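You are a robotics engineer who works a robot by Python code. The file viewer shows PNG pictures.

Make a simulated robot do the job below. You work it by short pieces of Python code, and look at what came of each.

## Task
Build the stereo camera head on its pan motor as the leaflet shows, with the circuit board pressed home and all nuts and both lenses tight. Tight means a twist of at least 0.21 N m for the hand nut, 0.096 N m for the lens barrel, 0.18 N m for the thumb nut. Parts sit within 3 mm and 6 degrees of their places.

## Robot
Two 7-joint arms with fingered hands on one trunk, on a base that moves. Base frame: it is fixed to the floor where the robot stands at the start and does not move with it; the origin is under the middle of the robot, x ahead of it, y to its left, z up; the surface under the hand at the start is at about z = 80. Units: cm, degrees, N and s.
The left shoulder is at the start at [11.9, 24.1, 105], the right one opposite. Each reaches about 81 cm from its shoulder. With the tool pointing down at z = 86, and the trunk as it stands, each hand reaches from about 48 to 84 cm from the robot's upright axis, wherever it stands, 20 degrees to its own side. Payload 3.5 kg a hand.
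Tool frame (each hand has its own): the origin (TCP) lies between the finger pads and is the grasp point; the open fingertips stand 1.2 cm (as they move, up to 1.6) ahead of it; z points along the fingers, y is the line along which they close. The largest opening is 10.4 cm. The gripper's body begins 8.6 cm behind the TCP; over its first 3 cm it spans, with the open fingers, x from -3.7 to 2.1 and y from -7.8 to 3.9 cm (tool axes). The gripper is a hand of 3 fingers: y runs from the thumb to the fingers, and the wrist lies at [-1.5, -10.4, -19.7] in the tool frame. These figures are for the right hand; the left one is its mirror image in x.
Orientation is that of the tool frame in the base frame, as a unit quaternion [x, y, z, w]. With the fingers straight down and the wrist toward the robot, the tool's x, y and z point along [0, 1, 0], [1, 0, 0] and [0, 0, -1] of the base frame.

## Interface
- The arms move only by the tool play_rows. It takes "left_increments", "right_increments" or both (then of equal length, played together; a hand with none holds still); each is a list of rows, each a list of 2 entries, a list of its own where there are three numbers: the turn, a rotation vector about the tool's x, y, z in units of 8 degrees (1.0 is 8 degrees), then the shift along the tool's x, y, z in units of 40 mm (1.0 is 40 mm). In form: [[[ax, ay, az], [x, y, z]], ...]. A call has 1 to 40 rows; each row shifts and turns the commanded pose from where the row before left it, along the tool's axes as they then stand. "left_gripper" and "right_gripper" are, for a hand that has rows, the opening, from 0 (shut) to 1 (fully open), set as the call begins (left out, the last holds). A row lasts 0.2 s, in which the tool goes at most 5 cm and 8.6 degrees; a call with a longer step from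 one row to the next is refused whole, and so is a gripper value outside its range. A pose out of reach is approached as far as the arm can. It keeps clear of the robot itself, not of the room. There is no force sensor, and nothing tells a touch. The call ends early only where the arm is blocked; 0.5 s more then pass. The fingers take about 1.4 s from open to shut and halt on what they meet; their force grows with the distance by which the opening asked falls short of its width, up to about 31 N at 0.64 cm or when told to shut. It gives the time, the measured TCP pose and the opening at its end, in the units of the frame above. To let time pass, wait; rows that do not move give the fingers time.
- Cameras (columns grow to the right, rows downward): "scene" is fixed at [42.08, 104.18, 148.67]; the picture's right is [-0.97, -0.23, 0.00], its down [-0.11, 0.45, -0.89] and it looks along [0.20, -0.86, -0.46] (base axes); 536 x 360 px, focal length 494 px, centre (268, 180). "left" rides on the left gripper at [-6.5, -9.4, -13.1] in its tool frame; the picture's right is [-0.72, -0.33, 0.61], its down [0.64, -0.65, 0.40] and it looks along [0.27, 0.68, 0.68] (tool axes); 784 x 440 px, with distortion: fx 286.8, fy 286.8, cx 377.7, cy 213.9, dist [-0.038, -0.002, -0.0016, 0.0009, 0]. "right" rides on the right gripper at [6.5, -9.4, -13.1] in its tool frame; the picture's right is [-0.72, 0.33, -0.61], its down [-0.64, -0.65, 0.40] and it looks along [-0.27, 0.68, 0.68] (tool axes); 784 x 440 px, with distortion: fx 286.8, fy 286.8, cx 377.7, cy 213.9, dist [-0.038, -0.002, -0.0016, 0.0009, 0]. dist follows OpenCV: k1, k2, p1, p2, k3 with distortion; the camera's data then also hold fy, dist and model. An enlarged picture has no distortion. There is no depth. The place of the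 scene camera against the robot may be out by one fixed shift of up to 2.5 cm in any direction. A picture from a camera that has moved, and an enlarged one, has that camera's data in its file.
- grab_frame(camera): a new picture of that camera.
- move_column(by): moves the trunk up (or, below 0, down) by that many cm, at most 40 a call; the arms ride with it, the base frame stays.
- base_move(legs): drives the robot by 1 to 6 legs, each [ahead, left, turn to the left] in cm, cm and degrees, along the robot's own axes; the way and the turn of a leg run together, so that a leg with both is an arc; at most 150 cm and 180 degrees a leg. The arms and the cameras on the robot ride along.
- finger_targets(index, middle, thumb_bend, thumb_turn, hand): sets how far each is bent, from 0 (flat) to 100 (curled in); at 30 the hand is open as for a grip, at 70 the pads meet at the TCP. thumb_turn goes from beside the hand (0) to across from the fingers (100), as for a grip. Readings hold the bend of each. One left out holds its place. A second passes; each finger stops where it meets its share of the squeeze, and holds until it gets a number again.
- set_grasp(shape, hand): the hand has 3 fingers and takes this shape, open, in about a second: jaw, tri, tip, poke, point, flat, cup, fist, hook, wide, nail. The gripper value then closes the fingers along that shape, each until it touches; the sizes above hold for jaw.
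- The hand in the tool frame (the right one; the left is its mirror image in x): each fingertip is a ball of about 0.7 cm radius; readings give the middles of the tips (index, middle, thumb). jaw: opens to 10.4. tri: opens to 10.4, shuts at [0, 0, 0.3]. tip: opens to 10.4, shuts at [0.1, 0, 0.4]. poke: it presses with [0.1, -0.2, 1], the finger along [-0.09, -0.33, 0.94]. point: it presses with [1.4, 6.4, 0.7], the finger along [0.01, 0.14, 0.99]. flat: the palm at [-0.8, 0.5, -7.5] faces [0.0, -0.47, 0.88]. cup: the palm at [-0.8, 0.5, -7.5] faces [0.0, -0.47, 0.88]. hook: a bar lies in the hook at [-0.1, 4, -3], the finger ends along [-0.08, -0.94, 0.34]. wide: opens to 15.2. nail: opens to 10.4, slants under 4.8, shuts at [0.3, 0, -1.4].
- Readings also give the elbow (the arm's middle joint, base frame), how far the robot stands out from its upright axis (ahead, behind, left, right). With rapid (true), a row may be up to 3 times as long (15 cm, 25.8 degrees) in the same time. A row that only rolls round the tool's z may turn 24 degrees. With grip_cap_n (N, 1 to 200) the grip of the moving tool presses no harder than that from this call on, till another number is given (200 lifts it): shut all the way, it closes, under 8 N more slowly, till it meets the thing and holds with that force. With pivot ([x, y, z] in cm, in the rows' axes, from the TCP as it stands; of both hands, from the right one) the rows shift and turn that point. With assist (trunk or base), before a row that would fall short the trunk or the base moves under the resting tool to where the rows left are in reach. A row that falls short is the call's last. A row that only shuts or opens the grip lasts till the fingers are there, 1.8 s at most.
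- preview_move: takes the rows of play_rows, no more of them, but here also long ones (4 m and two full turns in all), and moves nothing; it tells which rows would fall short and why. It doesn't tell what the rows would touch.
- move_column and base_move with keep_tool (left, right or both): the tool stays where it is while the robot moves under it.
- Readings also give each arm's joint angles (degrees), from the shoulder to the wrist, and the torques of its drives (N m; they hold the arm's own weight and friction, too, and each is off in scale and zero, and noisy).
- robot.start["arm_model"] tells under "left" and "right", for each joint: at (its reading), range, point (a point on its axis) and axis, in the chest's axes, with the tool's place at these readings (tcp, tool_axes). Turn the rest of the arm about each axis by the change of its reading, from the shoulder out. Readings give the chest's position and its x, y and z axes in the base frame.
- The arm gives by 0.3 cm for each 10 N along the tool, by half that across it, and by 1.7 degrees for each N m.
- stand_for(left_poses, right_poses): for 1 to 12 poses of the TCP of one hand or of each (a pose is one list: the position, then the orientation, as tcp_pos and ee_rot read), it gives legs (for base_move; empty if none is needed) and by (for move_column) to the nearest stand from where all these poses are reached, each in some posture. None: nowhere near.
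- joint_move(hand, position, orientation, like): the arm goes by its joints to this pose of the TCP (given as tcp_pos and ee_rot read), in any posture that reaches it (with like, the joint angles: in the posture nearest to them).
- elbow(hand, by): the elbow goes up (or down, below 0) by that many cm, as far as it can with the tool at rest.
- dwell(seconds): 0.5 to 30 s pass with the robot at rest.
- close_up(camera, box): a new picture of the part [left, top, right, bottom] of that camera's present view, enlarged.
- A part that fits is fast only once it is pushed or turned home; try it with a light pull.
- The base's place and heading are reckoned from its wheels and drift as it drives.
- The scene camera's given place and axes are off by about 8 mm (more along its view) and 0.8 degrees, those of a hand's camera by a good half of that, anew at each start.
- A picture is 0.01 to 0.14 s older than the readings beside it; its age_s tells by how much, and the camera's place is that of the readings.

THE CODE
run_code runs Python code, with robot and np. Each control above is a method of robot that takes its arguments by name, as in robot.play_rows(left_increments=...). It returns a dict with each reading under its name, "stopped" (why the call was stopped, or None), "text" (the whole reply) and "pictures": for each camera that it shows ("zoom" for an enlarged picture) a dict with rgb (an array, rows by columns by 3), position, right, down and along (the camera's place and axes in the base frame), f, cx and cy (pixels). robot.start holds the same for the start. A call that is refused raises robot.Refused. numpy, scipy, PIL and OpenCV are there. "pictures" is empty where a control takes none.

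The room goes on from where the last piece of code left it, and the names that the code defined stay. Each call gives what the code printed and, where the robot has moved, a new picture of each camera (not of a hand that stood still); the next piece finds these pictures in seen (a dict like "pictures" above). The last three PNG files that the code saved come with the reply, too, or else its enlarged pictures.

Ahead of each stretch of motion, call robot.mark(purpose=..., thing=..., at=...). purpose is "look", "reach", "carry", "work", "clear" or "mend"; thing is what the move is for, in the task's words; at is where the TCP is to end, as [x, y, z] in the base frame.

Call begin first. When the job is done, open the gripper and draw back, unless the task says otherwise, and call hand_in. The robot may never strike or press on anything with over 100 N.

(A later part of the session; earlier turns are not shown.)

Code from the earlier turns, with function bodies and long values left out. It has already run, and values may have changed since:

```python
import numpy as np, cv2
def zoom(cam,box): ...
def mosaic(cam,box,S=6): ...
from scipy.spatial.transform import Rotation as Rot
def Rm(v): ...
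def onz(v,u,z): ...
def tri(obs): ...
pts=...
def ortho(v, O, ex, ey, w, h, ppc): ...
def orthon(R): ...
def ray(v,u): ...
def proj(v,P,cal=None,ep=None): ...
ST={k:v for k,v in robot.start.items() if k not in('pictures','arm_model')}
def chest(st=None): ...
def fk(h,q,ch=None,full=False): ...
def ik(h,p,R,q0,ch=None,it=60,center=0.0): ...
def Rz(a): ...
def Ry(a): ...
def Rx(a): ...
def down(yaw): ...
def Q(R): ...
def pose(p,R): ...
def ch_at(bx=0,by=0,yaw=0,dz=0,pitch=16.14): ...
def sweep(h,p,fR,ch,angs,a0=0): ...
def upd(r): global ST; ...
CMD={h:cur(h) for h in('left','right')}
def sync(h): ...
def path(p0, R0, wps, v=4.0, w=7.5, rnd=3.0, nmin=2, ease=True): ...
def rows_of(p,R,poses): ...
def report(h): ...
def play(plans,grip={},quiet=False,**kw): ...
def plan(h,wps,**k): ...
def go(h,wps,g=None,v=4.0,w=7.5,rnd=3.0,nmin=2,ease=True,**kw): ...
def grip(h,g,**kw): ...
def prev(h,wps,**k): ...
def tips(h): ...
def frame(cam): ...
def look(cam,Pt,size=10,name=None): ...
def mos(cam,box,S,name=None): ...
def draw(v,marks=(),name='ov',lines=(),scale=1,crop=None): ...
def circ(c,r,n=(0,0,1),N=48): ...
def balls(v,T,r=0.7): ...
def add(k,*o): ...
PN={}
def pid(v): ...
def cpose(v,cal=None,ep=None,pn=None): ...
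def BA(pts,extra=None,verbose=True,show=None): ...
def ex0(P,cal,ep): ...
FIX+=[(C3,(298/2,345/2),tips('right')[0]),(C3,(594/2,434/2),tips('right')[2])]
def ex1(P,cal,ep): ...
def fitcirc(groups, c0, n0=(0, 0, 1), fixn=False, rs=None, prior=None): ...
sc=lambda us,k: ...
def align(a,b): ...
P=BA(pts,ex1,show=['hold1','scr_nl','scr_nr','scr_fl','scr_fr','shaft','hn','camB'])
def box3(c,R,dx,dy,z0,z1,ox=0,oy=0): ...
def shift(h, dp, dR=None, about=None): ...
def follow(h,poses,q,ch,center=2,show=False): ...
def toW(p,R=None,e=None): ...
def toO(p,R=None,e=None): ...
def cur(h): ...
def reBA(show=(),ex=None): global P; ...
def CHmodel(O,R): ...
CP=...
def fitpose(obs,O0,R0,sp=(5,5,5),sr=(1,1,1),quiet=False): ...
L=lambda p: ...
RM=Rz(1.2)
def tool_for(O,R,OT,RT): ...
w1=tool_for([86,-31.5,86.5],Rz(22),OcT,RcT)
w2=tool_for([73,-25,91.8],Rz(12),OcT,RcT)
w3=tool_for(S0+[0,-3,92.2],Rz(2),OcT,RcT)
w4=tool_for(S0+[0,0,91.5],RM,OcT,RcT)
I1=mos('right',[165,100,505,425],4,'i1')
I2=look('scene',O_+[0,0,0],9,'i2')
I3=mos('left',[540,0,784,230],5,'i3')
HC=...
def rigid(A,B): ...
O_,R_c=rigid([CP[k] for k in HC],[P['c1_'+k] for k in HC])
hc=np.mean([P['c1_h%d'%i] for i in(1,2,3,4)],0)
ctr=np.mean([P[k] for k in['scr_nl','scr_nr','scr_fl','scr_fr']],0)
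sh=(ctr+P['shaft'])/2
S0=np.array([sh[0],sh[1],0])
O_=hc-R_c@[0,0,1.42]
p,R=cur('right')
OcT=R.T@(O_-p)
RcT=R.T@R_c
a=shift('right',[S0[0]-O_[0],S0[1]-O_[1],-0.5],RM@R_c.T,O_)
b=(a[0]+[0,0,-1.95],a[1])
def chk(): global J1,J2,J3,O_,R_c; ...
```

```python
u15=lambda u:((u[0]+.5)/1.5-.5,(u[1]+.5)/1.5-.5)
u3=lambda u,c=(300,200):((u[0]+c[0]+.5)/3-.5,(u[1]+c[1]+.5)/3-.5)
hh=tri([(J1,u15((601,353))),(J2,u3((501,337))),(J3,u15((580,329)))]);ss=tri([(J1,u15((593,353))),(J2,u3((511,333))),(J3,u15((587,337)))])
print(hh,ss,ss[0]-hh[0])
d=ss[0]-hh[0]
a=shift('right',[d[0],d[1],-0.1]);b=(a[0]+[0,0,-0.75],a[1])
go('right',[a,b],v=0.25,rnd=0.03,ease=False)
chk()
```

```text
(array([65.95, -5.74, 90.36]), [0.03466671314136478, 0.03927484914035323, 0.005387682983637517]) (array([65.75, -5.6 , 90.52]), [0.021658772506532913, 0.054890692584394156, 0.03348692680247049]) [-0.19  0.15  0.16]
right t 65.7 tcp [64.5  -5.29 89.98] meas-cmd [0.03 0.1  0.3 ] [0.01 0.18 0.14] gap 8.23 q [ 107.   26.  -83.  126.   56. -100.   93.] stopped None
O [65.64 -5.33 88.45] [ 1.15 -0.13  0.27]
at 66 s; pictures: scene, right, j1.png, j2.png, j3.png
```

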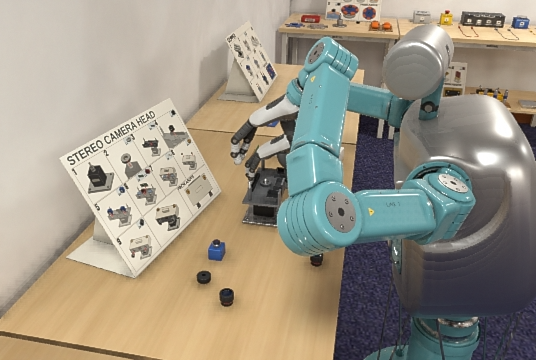

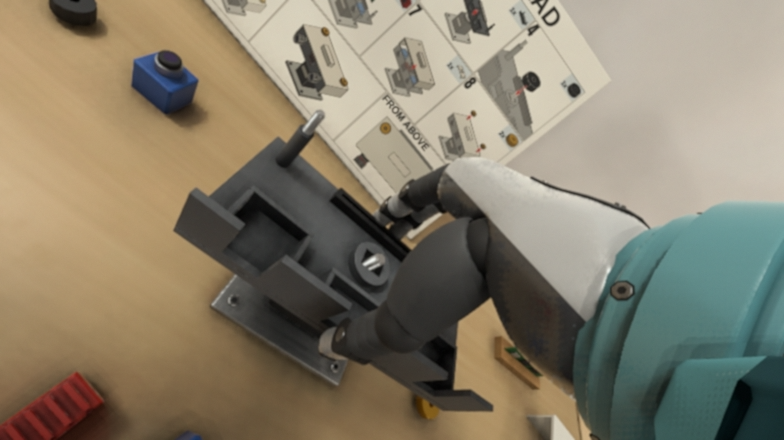

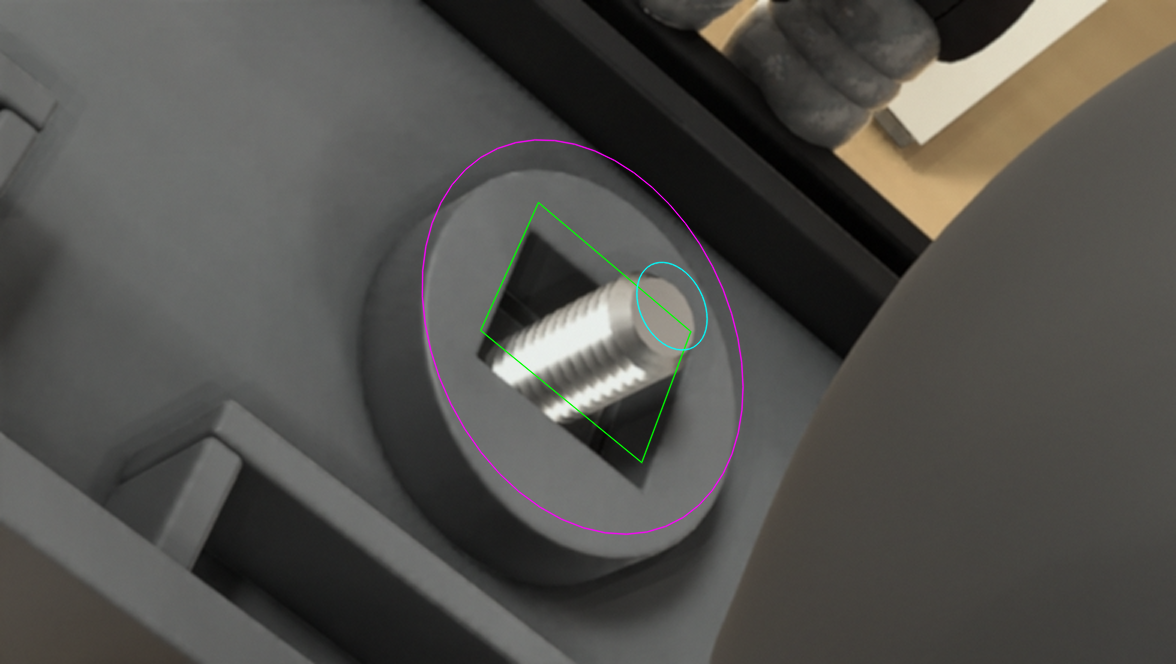

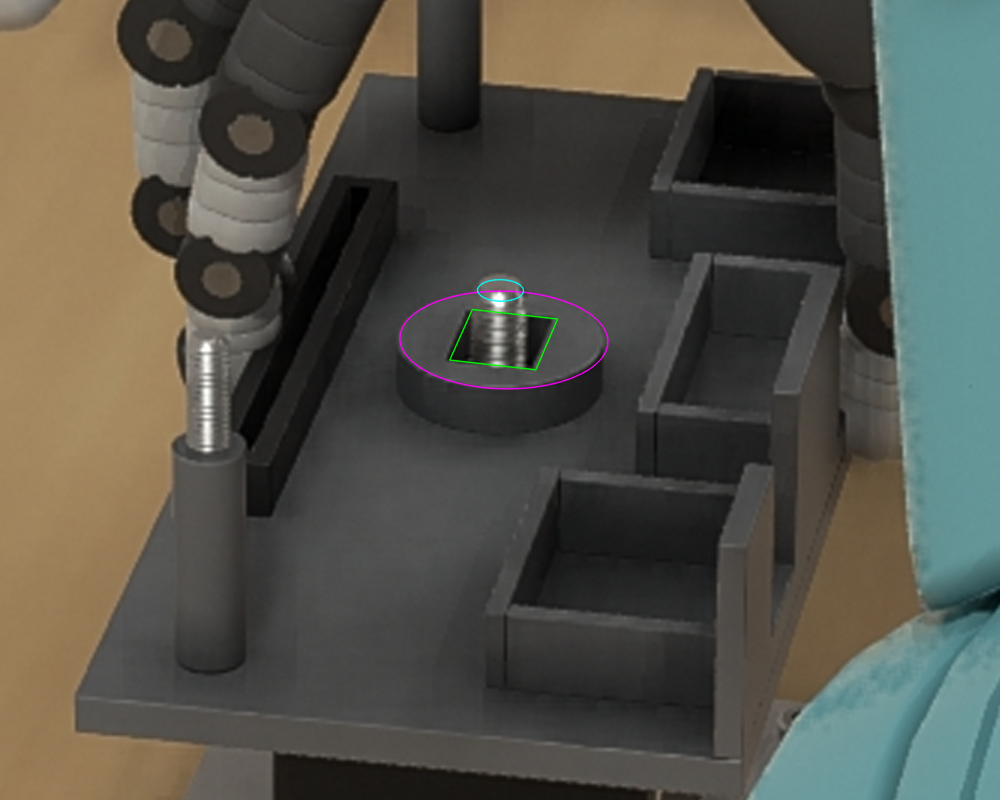

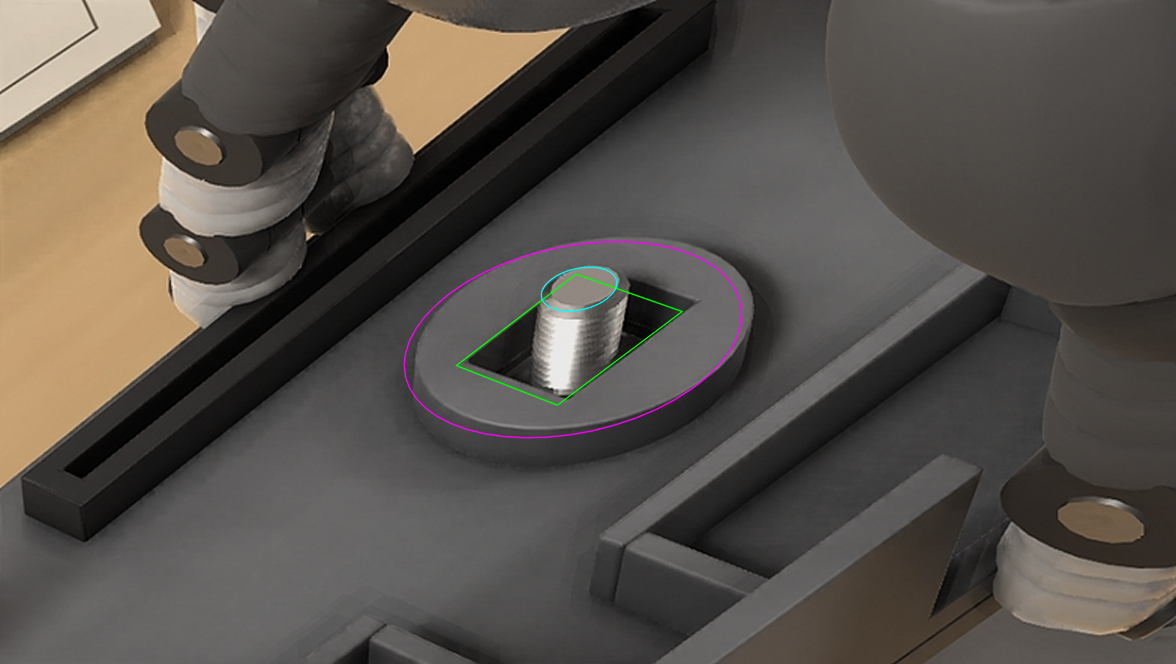

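```python
go('right',[(CMD['right'][0]+[0,0,-0.75],None)],v=0.3)
chk()
```

```text
right t 66.8 tcp [64.52 -5.3  89.02] meas-cmd [0.05 0.09 0.09] [0.01 0.18 0.14] gap 8.21 q [ 106.   26.  -84.  126.   55. -100.   94.] stopped None
O [65.66 -5.34 87.49] [ 1.15 -0.13  0.27]
at 67 s; pictures: scene, right, j1.png, j2.png, j3.png
```

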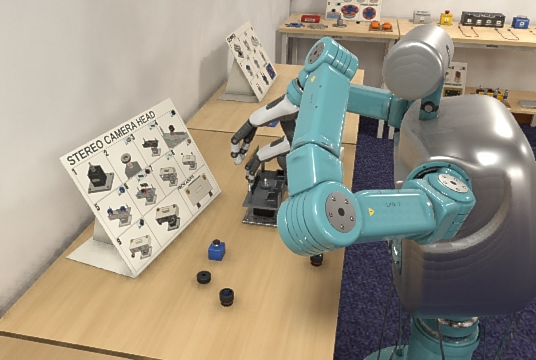

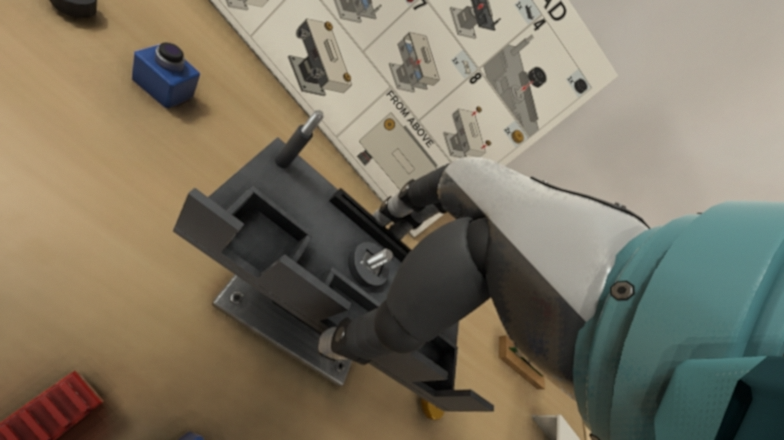

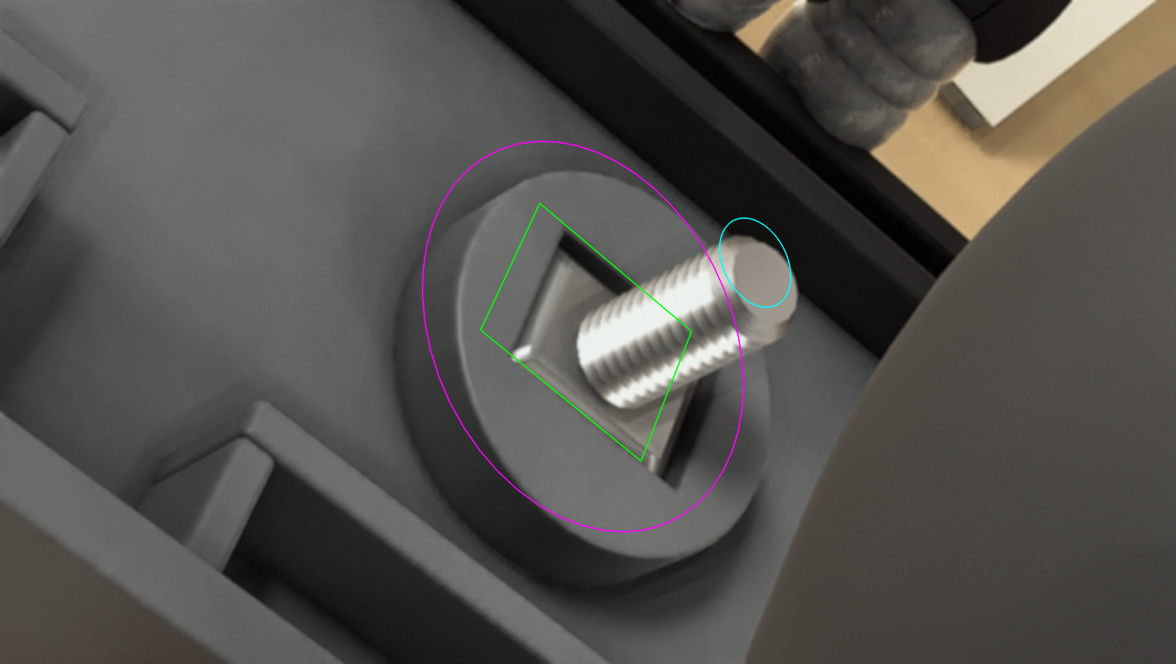

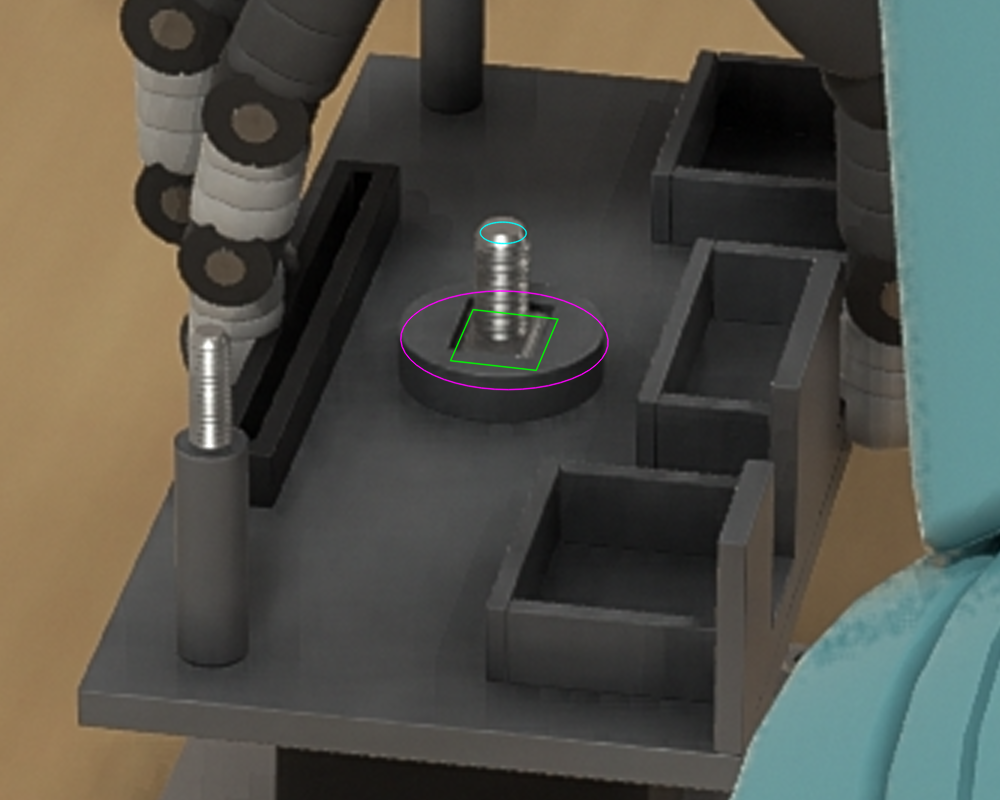

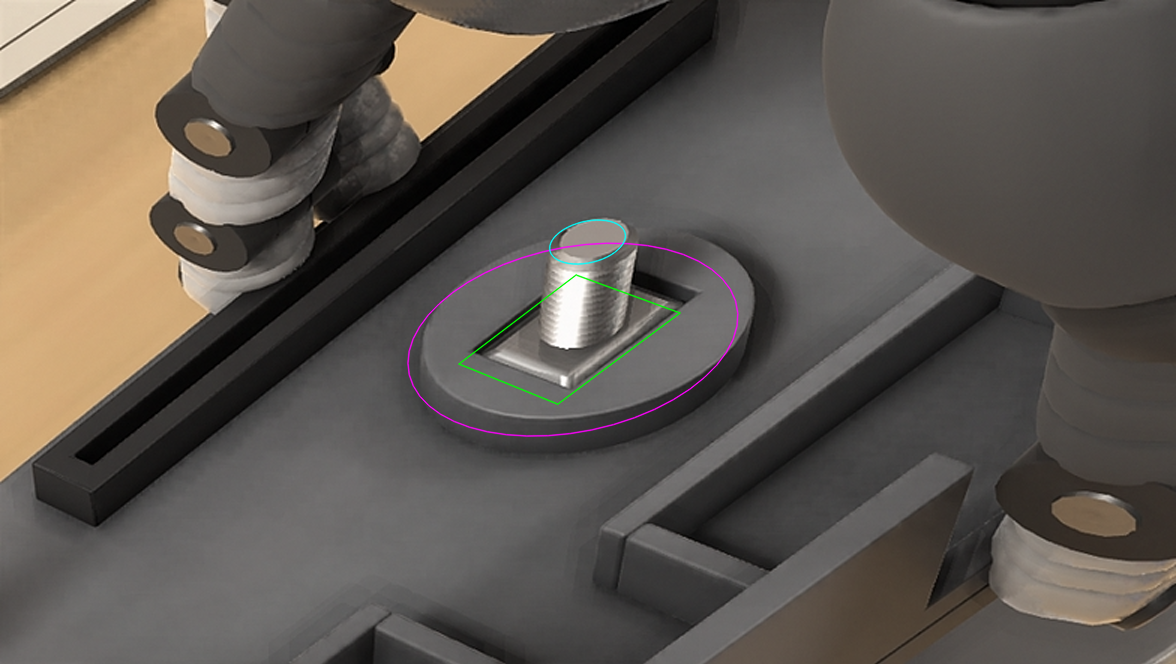

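```python
robot.mark(purpose='clear',thing='chassis',at=[64.5,-5.3,96])
grip('right',10.2)
hn=P['hn'].copy()
def pv(h,poses):
    r=robot.preview_move(**{h+'_increments':rows_of(*CMD[h],poses)});print(r['text'].split('\n')[0])
def turnposes(p,R,ang,step=20,dz=0):
    n=int(np.ceil(abs(ang)/step));return [(np.array(p)+[0,0,dz*(i+1)/n],Rz(ang*(i+1)/n)@R) for i in range(n)]
for y0 in (60,75,90):
    ps=[(np.array([hn[0],hn[1],86]),down(y0)),(np.array([hn[0],hn[1],81.6]),down(y0)),(np.array([hn[0],hn[1],95]),down(y0)),(S0+[0,0,95],down(y0)),(S0+[0,0,91],down(y0))]
    pv('left',ps+turnposes(S0+[0,0,91],down(y0),-280))
```

```text
right t 68.1 tcp [64.52 -5.3  89.01] meas-cmd [0.05 0.09 0.08] [ 0.1   0.1  -0.02] gap 9.8 q [ 106.   26.  -84.  126.   55. -100.   93.] stopped None
left hand would fall short: row 5, 6, 7, 8, 9, 10, 11, 12, 13, 14, 15, 16, 17, 18, 19 (row 5: the arm would meet the other arm; short by 4.0 cm and 0.0 degrees; no clear posture reaches the last pose from here; it does with the base 0.0 cm ahead and -10.0 to the left; it does with the tool turned by [-10.0, -11.0, 0.0] degrees about the base axes; with assist the robot looks for a place from which the rows are in reach)
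left hand would fall short: row 5, 6, 7, 8, 9, 10, 11, 12, 13, 14, 15, 16, 17, 18, 19 (row 5: the arm would meet the other arm; short by 0.4 cm and 0.0 degrees; no clear posture reaches the last pose from here; it does with the base 0.0 cm ahead and -10.0 to the left; it does with the tool turned by [-13.0, -27.0, 0.0] degrees about the base axes; with assist the robot looks for a place from which the rows are in reach)
left hand would fall short: row 4, 6, 7, 8, 9, 10, 11, 12, 13, 14, 15, 16, 17, 18, 19 (row 4: joint 2, 6 at its end (1 is at the shoulder); short by 1.1 cm and 0.0 degrees; no clear posture reaches the last pose from here; it does with the base 0.0 cm ahead and -10.0 to the left; it does with the tool turned by [-12.0, -9.0, 0.0] degrees about the base axes; with assist the robot looks for a place from which the rows are in reach)
at 68 s; pictures: scene, right
```

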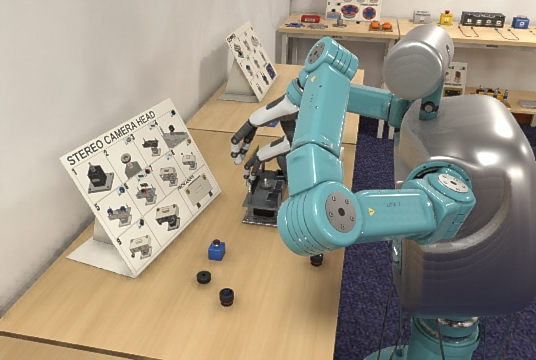

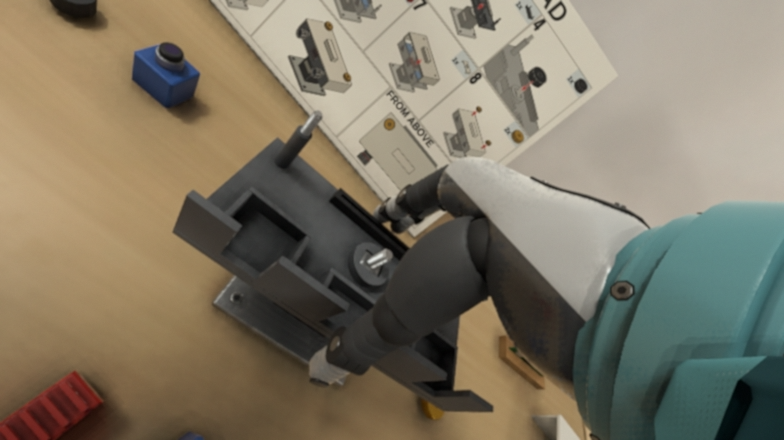

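```python
robot.mark(purpose='reach',thing='hand nut',at=[72.5,24.7,81.7])
c=CMD['right']
pr=plan('right',[(c[0]+[0,0,6.5],c[1]),([63,-16,100],down(12)),([62,-33,100],down(28))])
pl=plan('left',[([hn[0]-1,hn[1],93],down(55)),([hn[0],hn[1],86],down(65))])
pl=[CMD['left']]*2+pl
play({'right':pr,'left':pl},{'left':5.2})
pv('left',[(np.array([hn[0],hn[1],81.6]),down(65)),(np.array([hn[0],hn[1],95]),down(65)),(S0+[0,0,95],down(65)),(S0+[0,0,91],down(65))]+turnposes(S0+[0,0,91],down(65),-280))
K1=mos('left',[250,0,784,400],3,'k1');K2=mos('right',[0,0,330,300],4,'k2')
```

```text
right t 71.2 tcp [ 61.97 -32.85 100.03] meas-cmd [-0.03  0.15  0.03] [-0.2   0.12  0.15] gap 9.8 q [104.  82. -58. 121.  98. -81.  13.] stopped None
left t 71.2 tcp [72.85 24.66 85.94] meas-cmd [ 0.24 -0.04 -0.06] [0.   0.   0.04] gap 5.08 q [ 121.   35. -109.  102.   72. -101.  130.] stopped None
left hand would fall short: row 17, 18 (row 17: joint 2, 6 at its end (1 is at the shoulder); short by 0.1 cm and 16.0 degrees; no clear posture reaches the last pose from here; it does with the base 10.0 cm ahead and 0.0 to the left; it does with the tool turned by [-17.0, -25.0, 0.0] degrees about the base axes; with assist the robot looks for a place from which the rows are in reach)
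at 71 s; pictures: scene, right, left, k1.png, k2.png
```

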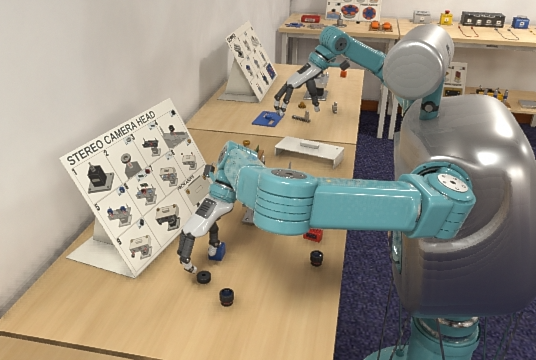

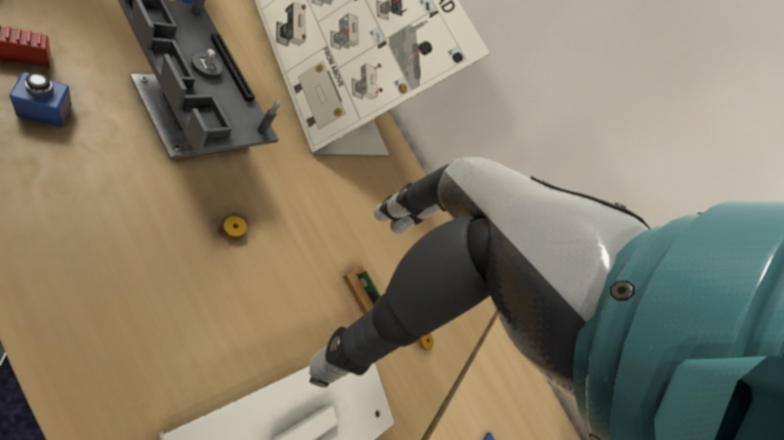

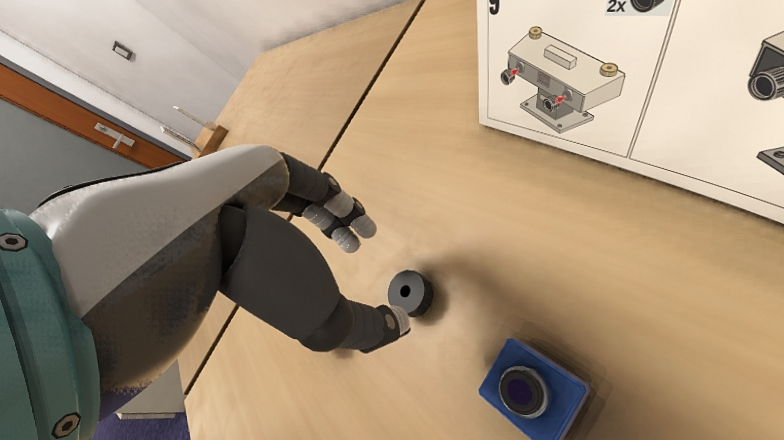

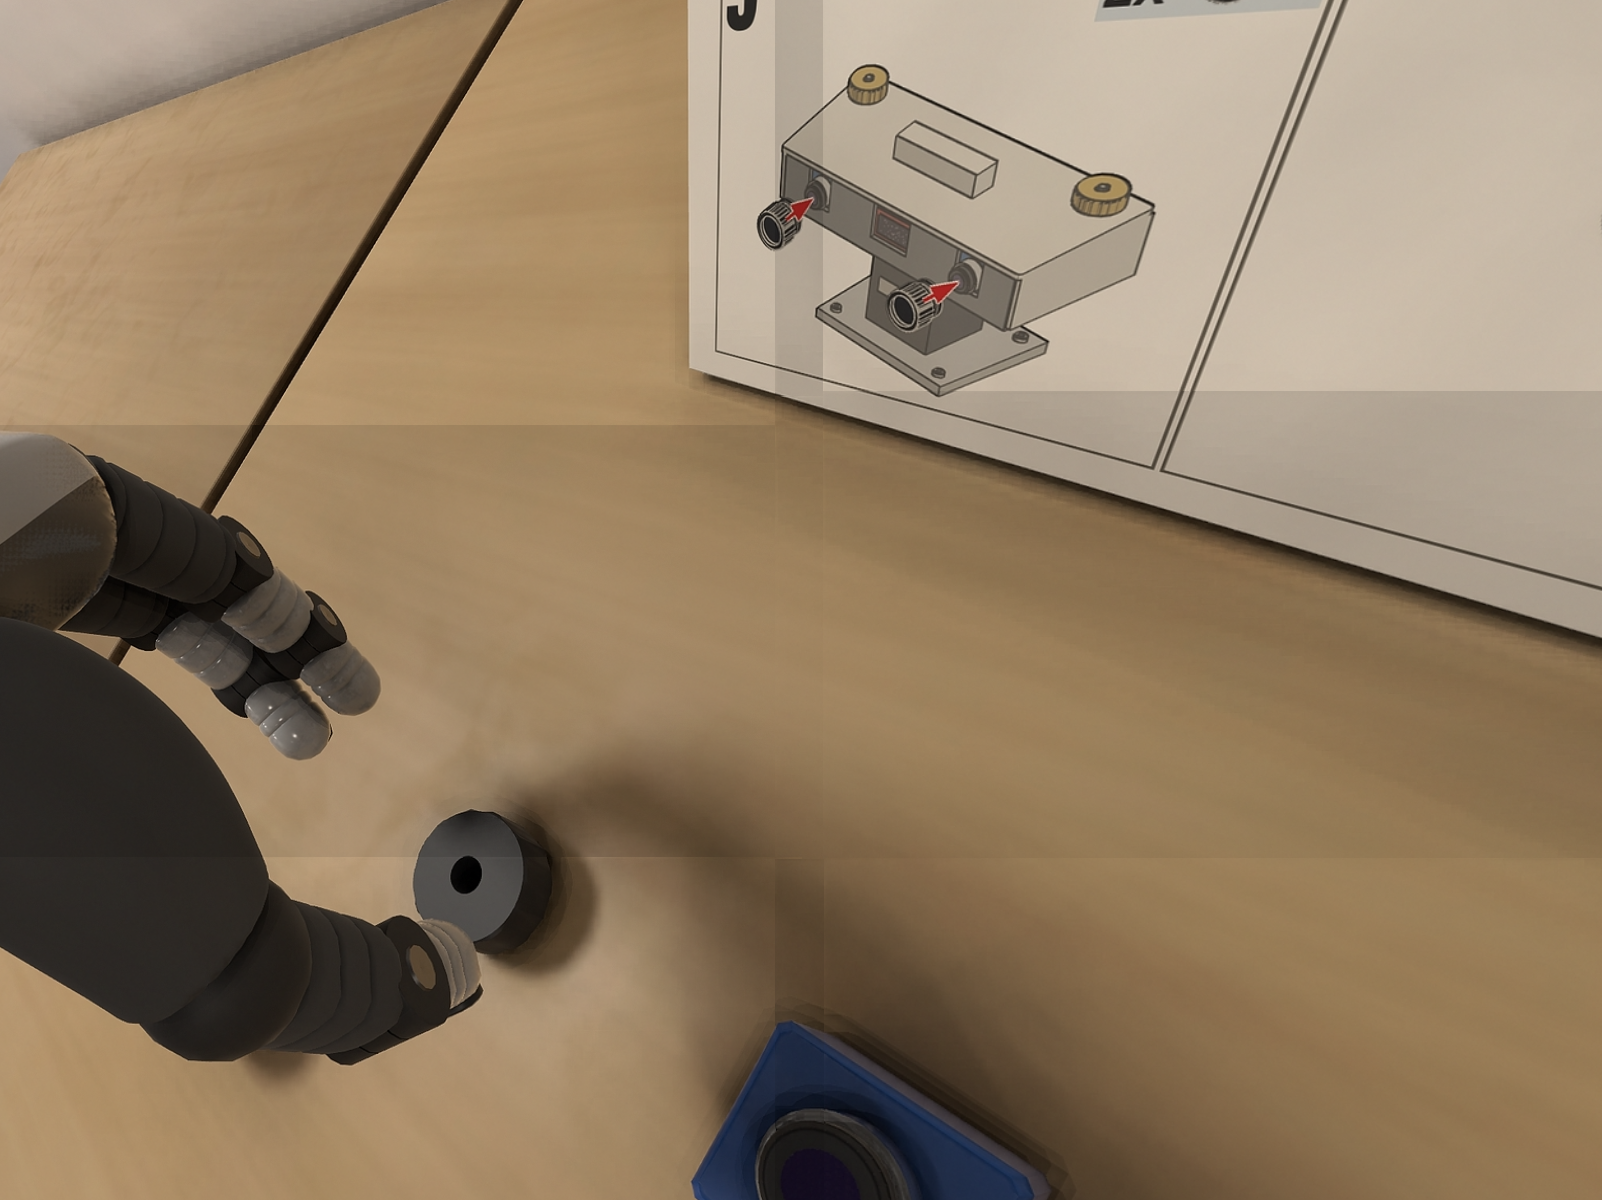

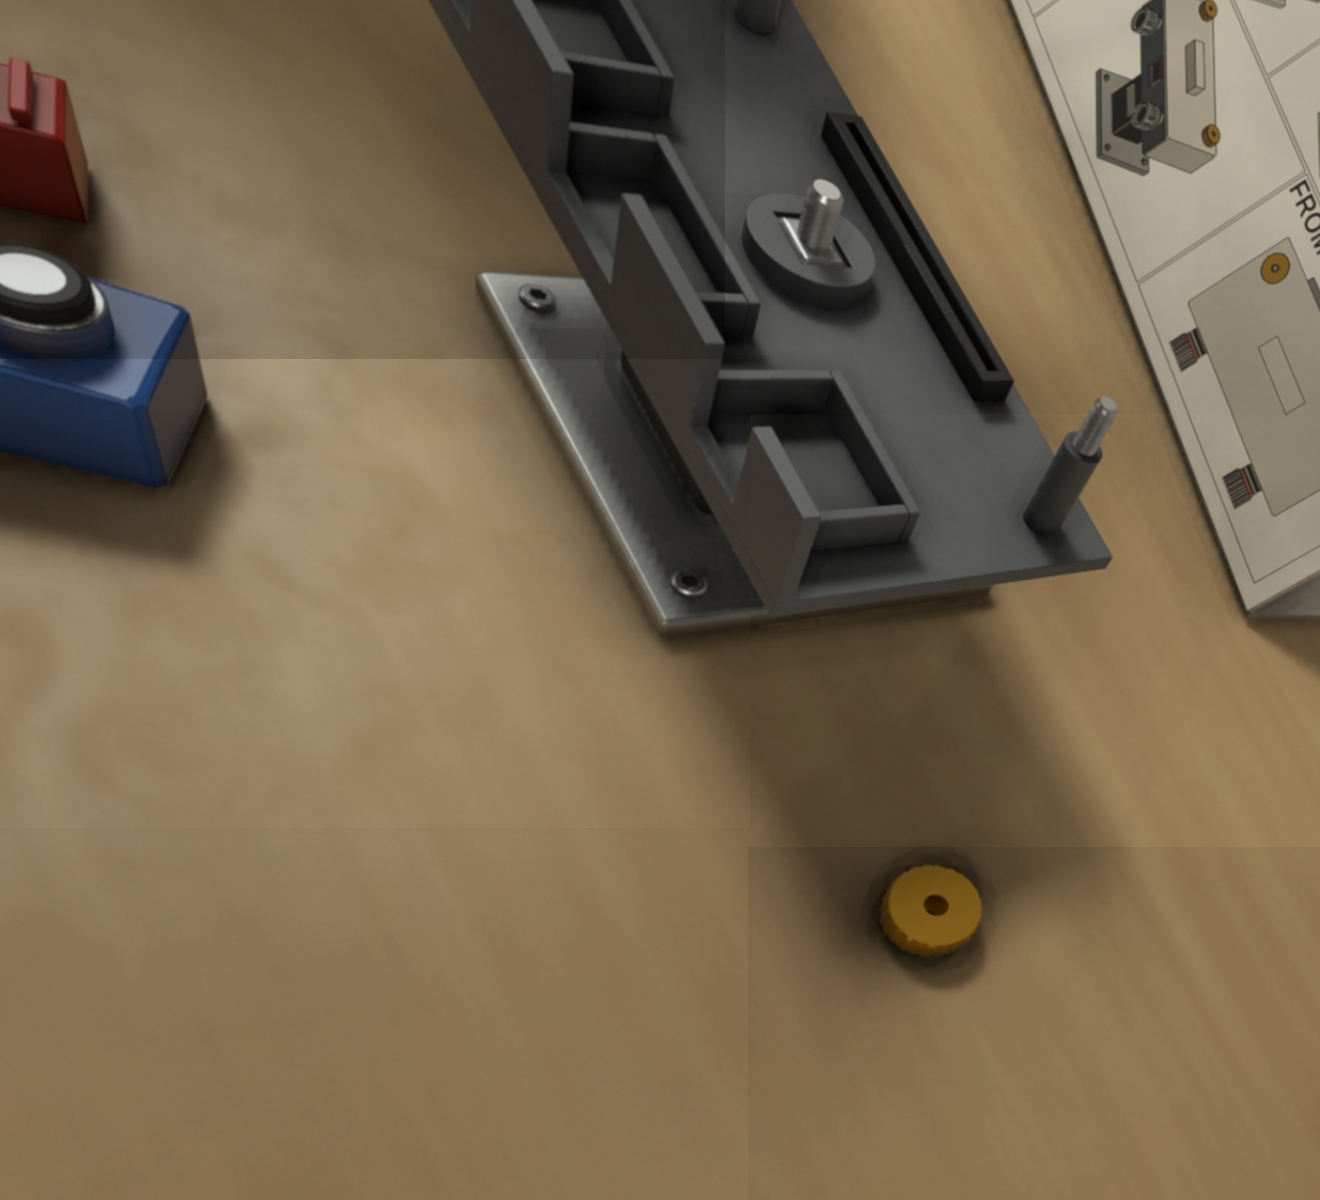

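```python
K3=mos('left',[470,325,610,440],6,'k3');K4=look('scene',[72.5,22,84],10)
draw(K4,[tips('left')],'k4',balls(K4,tips('left'),.68),scale=2)
add('hn',(K1,(466,875)));add('g2',(K1,(1159,470)));add('g6',(K1,(716,350)))
add('scr_nl',(K2,(537,295)));add('scr_nr',(K2,(689,581)));add('shaft',(K2,(826,188)));add('tn1',(K2,(936,905)));add('tA',(K2,(1275,268)));add('g3',(K2,(1138,284)));add('g7',(K2,(1253,582)))
print(proj(K1,tips('left')),proj(K4,tips('left'))*2)
```

```text
[[346.63 689.55]
 [295.31 735.76]
 [431.75 975.06]] [[308.18 449.02]
 [377.12 491.16]
 [594.48 283.4 ]]
at 71 s; pictures: k3.png, k4.png
```

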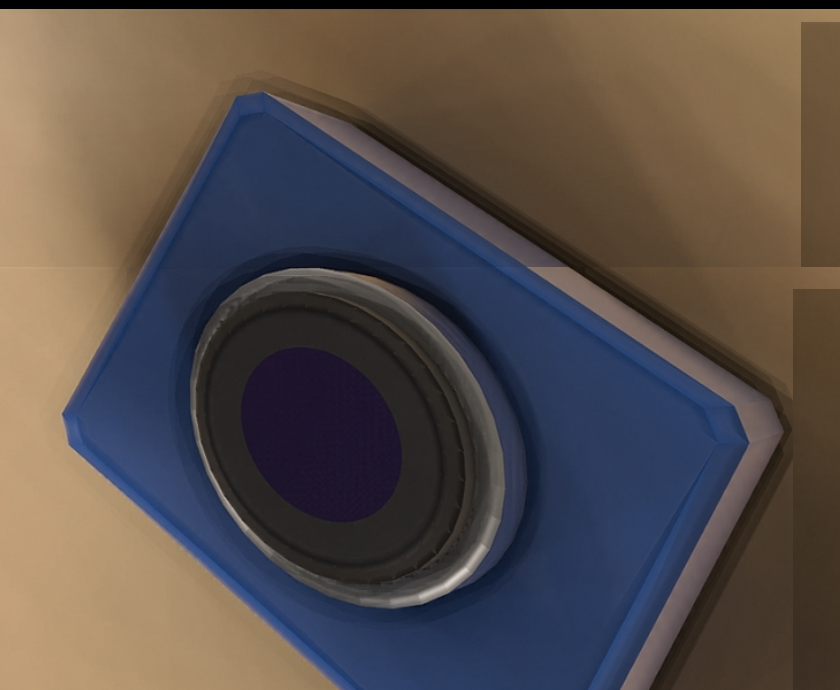

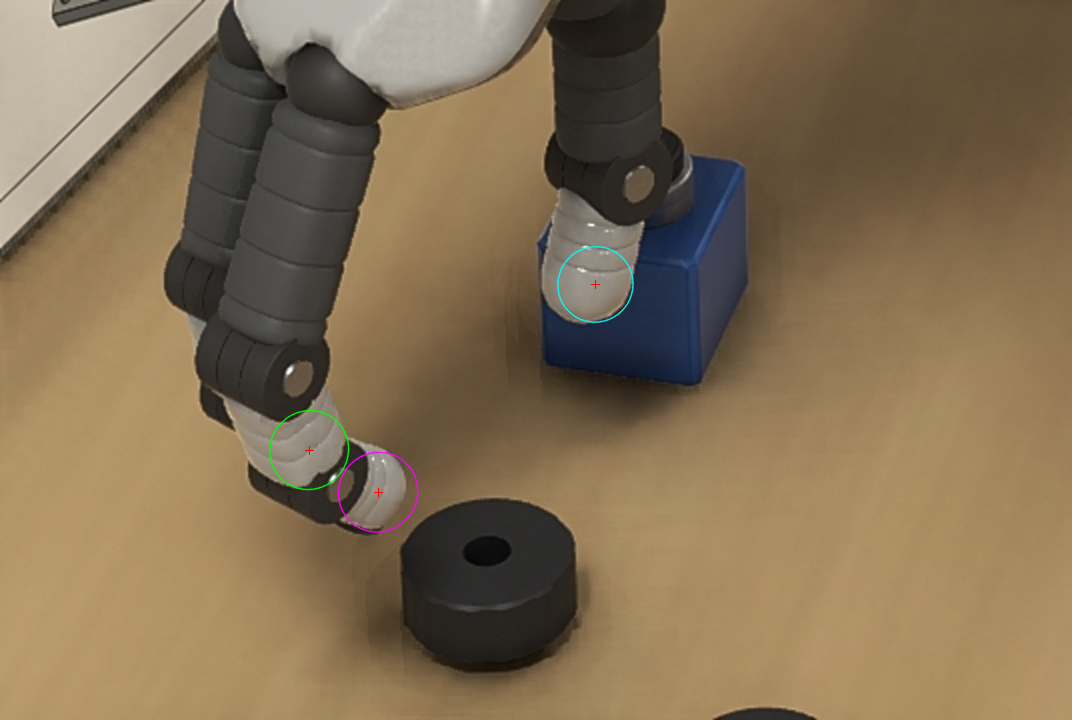

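```python
add('camB',(K3,(320,433)));add('hn',(K4,(486/2,550/2)))
FIX+=[(K4,(587/2,280/2),toO(tips('left')[2])),(K1,(351,687),toO(tips('left')[0])),(K1,(302,731),toO(tips('left')[1]))]
reBA(['hn','camB','shaft','hold1'])
for i,n in list(PN.items())[-2:]: print(i[0],n[:3],np.degrees(n[3:]))
hn=P['hn'].copy()
print([np.linalg.norm(onz(K1,u,hn[2])-hn).round(2) for u in [(414,880),(470,811),(523,872),(485,936)]],[np.linalg.norm(onz(K1,u,hn[2])-hn).round(2) for u in [(451,875),(481,875),(466,856),(466,893)]])
Rn=down(65);tgp=hn+Rn@[-0.15,0.03,0];tgp[2]=hn[2]-0.55+0.38
err=cur('left')[0]-CMD['left'][0];print(err,tgp)
go('left',[(tgp-err*0.5+[0,0,2],Rn),(tgp-err*0.5,Rn)],v=1.5)
K5=look('left',hn,8);draw(K5,[tips('left'),[hn]],'k5',[circ(hn,1.55)]);K4=look('scene',hn,8);draw(K4,[tips('left'),[hn]],'k4',balls(K4,tips('left'),.68),scale=2);print(tips('left'))
```

```text
cost 64.51435819664248
scene [ 0.26 -1.19 -1.89] [ 0.33 -1.    0.66]
left [ 0.5  -0.17 -0.19] [ 0.3  -0.17  0.05]
right [ 0.28 -0.37 -1.05] [-0.18 -0.47 -0.35]
ep 1 [ 0.06 -0.13] -0.019353647579890325
shaft [65.71 -5.49 90.55] [0.01 0.06 0.03 0.02 0.03 0.04]
camB [72.56 15.49 84.21] [0.03 0.06 0.04 0.01 0.05]
hn [72.54 24.8  81.66] [0.01 0.02 0.02 0.01 0.01 0.  ]
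hold1 [ 74.76 -33.34  79.98] [0.05 0.05 0.01]
left [ 0.03 -0.03  0.03] [ 0.   -0.05  0.01]
right [ 0.02 -0.   -0.  ] [-0.02 -0.04  0.02]
[np.float64(1.5), np.float64(1.53), np.float64(1.53), np.float64(1.51)] [np.float64(0.41), np.float64(0.43), np.float64(0.44), np.float64(0.42)]
[ 0.24 -0.04 -0.06] [72.69 24.76 81.49]
left t 72.3 tcp [72.87 24.74 81.64] meas-cmd [ 0.3  -0.04  0.12] [0.   0.   0.02] gap 5.08 q [ 116.   35. -111.  102.   67.  -99.  132.] stopped None
[[74.79 27.43 81.27]
 [73.26 28.18 81.21]
 [71.43 21.7  81.32]]
at 72 s; pictures: scene, left, k5.png, k4.png
```

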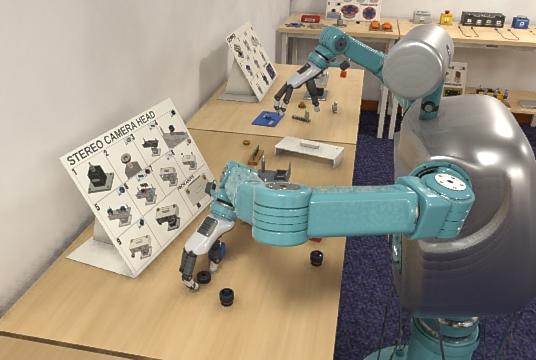

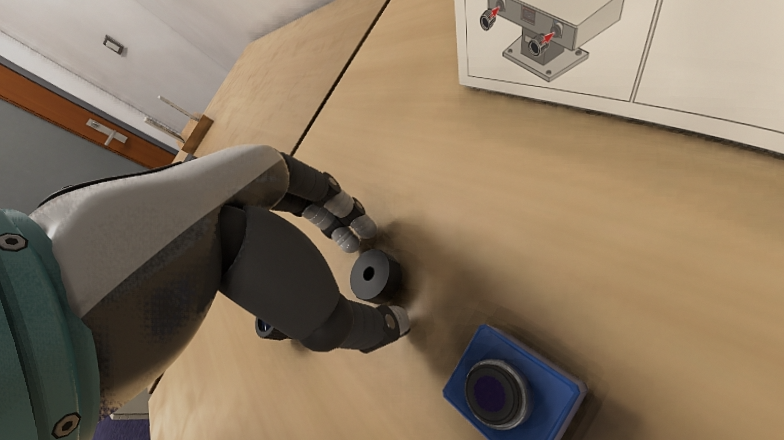

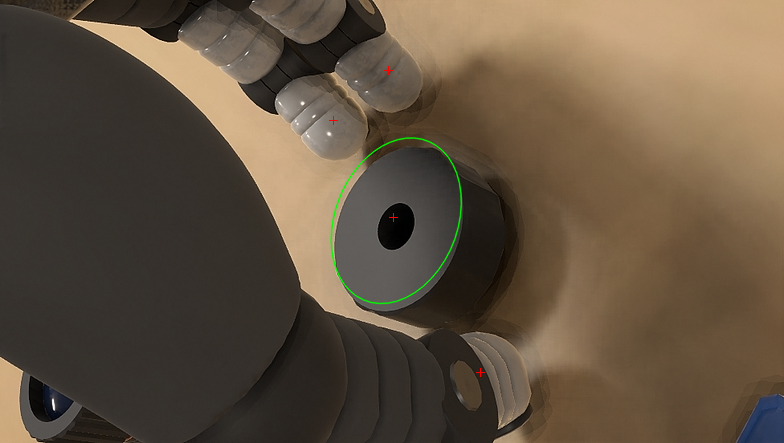

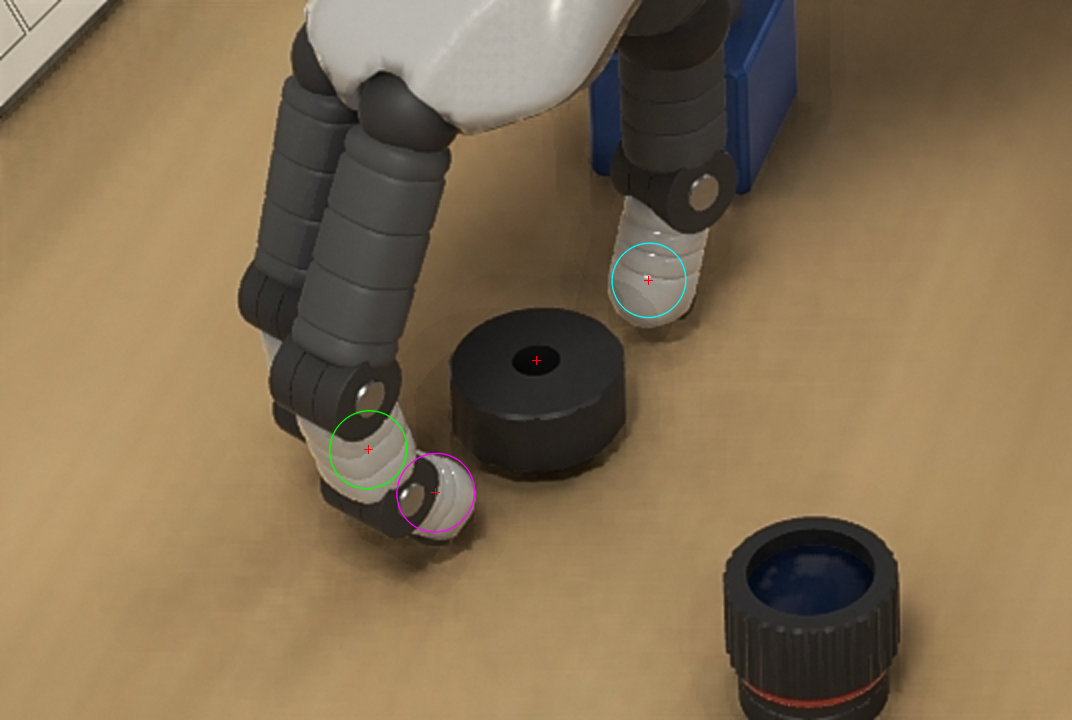

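```python
c=CMD['left'];cc=(c[0]+[-0.15,0.03,-0.12],c[1])
play({'left':[cc]*2},{'left':0},grip_cap_n=15);print(ST['left_fingertips'])
if 2.2<ST['left_finger_gap']<3.3:
    robot.mark(purpose='carry',thing='hand nut',at=[65.7,-5.5,92.2])
    p,R=cur('left');nT=R.T@(hn-p)
    tgp=S0+[0,0,90.55+1.68+0.9]-Rn@nT
    go('left',[(cc[0]+[0,0,5],Rn),([69,10,96.5],Rn),(tgp+[0,2,3],Rn),(tgp,Rn)],v=3.5);print(ST['left_fingertips'])
    p,R=cur('left');nc=p+R@nT
    N1=look('left',nc-[0,0,1.5],8,'n1');N2=look('scene',nc-[0,0,1.5],8);N3=look('right',nc-[0,0,1.5],8,'n3');draw(N2,[],'n2',scale=2)
```

```text
left t 73.1 tcp [72.64 24.81 81.34] meas-cmd [ 0.22 -0.   -0.06] [0.   0.   0.02] gap 3.56 q [ 116.   35. -111.  103.   67.  -99.  133.] stopped None
[[-0.68, 2.45, 0.42], [1.13, 2.34, 0.39], [-0.01, -2.6, 0.32]]
at 73 s; pictures: scene, left
```

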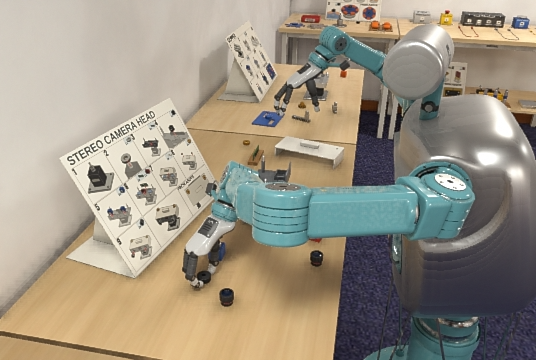

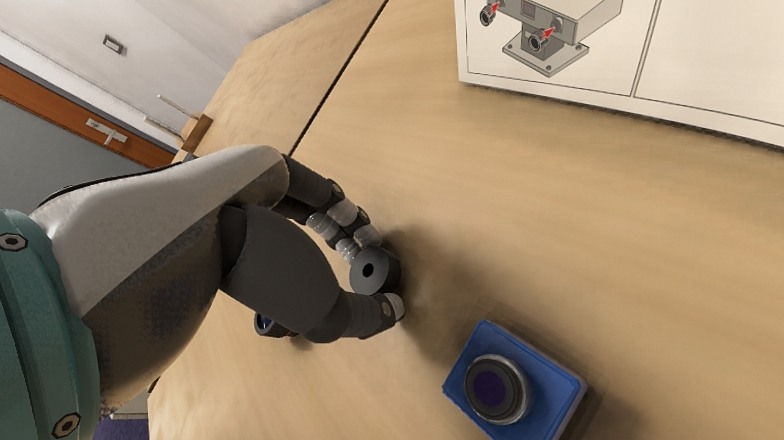

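```python
def shut(h,cap,g=0):
    r=grip(h,g,grip_cap_n=cap);print(ST[h+'_fingertips']);return ST[h+'_finger_gap']
gp=shut('left',15)
if 2.2<gp<3.3:
    robot.mark(purpose='carry',thing='hand nut',at=[65.7,-5.5,92.9])
    p,R=cur('left');nT=R.T@(hn-p);print(nT)
    tgp=S0+[0,0,90.55+1.68+0.9]-Rn@nT
    go('left',[(cc[0]+[0,0,5],Rn),([70,12,96.5],Rn),(tgp+[0,2,3],Rn),(tgp,Rn)],v=3.5);print(ST['left_fingertips'])
    p,R=cur('left');nc=p+R@nT
    N1=look('left',nc-[0,0,1.5],8,'n1');N2=look('scene',nc-[0,0,1.5],8);N3=look('right',nc-[0,0,1.5],8,'n3');draw(N2,[],'n2',scale=2)
```

```text
left t 74.1 tcp [72.64 24.81 81.34] meas-cmd [ 0.22 -0.   -0.06] [0.   0.   0.02] gap 2.6 q [ 116.   35. -111.  103.   67.  -99.  133.] stopped None
[[-0.56, 1.77, 0.4], [1.09, 1.78, 0.38], [-0.01, -2.17, 0.26]]
[ 0.08 -0.05 -0.32]
left t 77.3 tcp [66.22 -5.68 92.86] meas-cmd [ 0.38 -0.16  0.05] [0.14 0.09 0.02] gap 2.25 q [ 127.  -17. -101.   68.   94. -113.  143.] stopped None
[[-0.56, 1.77, 0.4], [1.09, 1.78, 0.38], [-0.01, -2.11, 0.31]]
at 77 s; pictures: scene, left, n1.png, n3.png, n2.png
```

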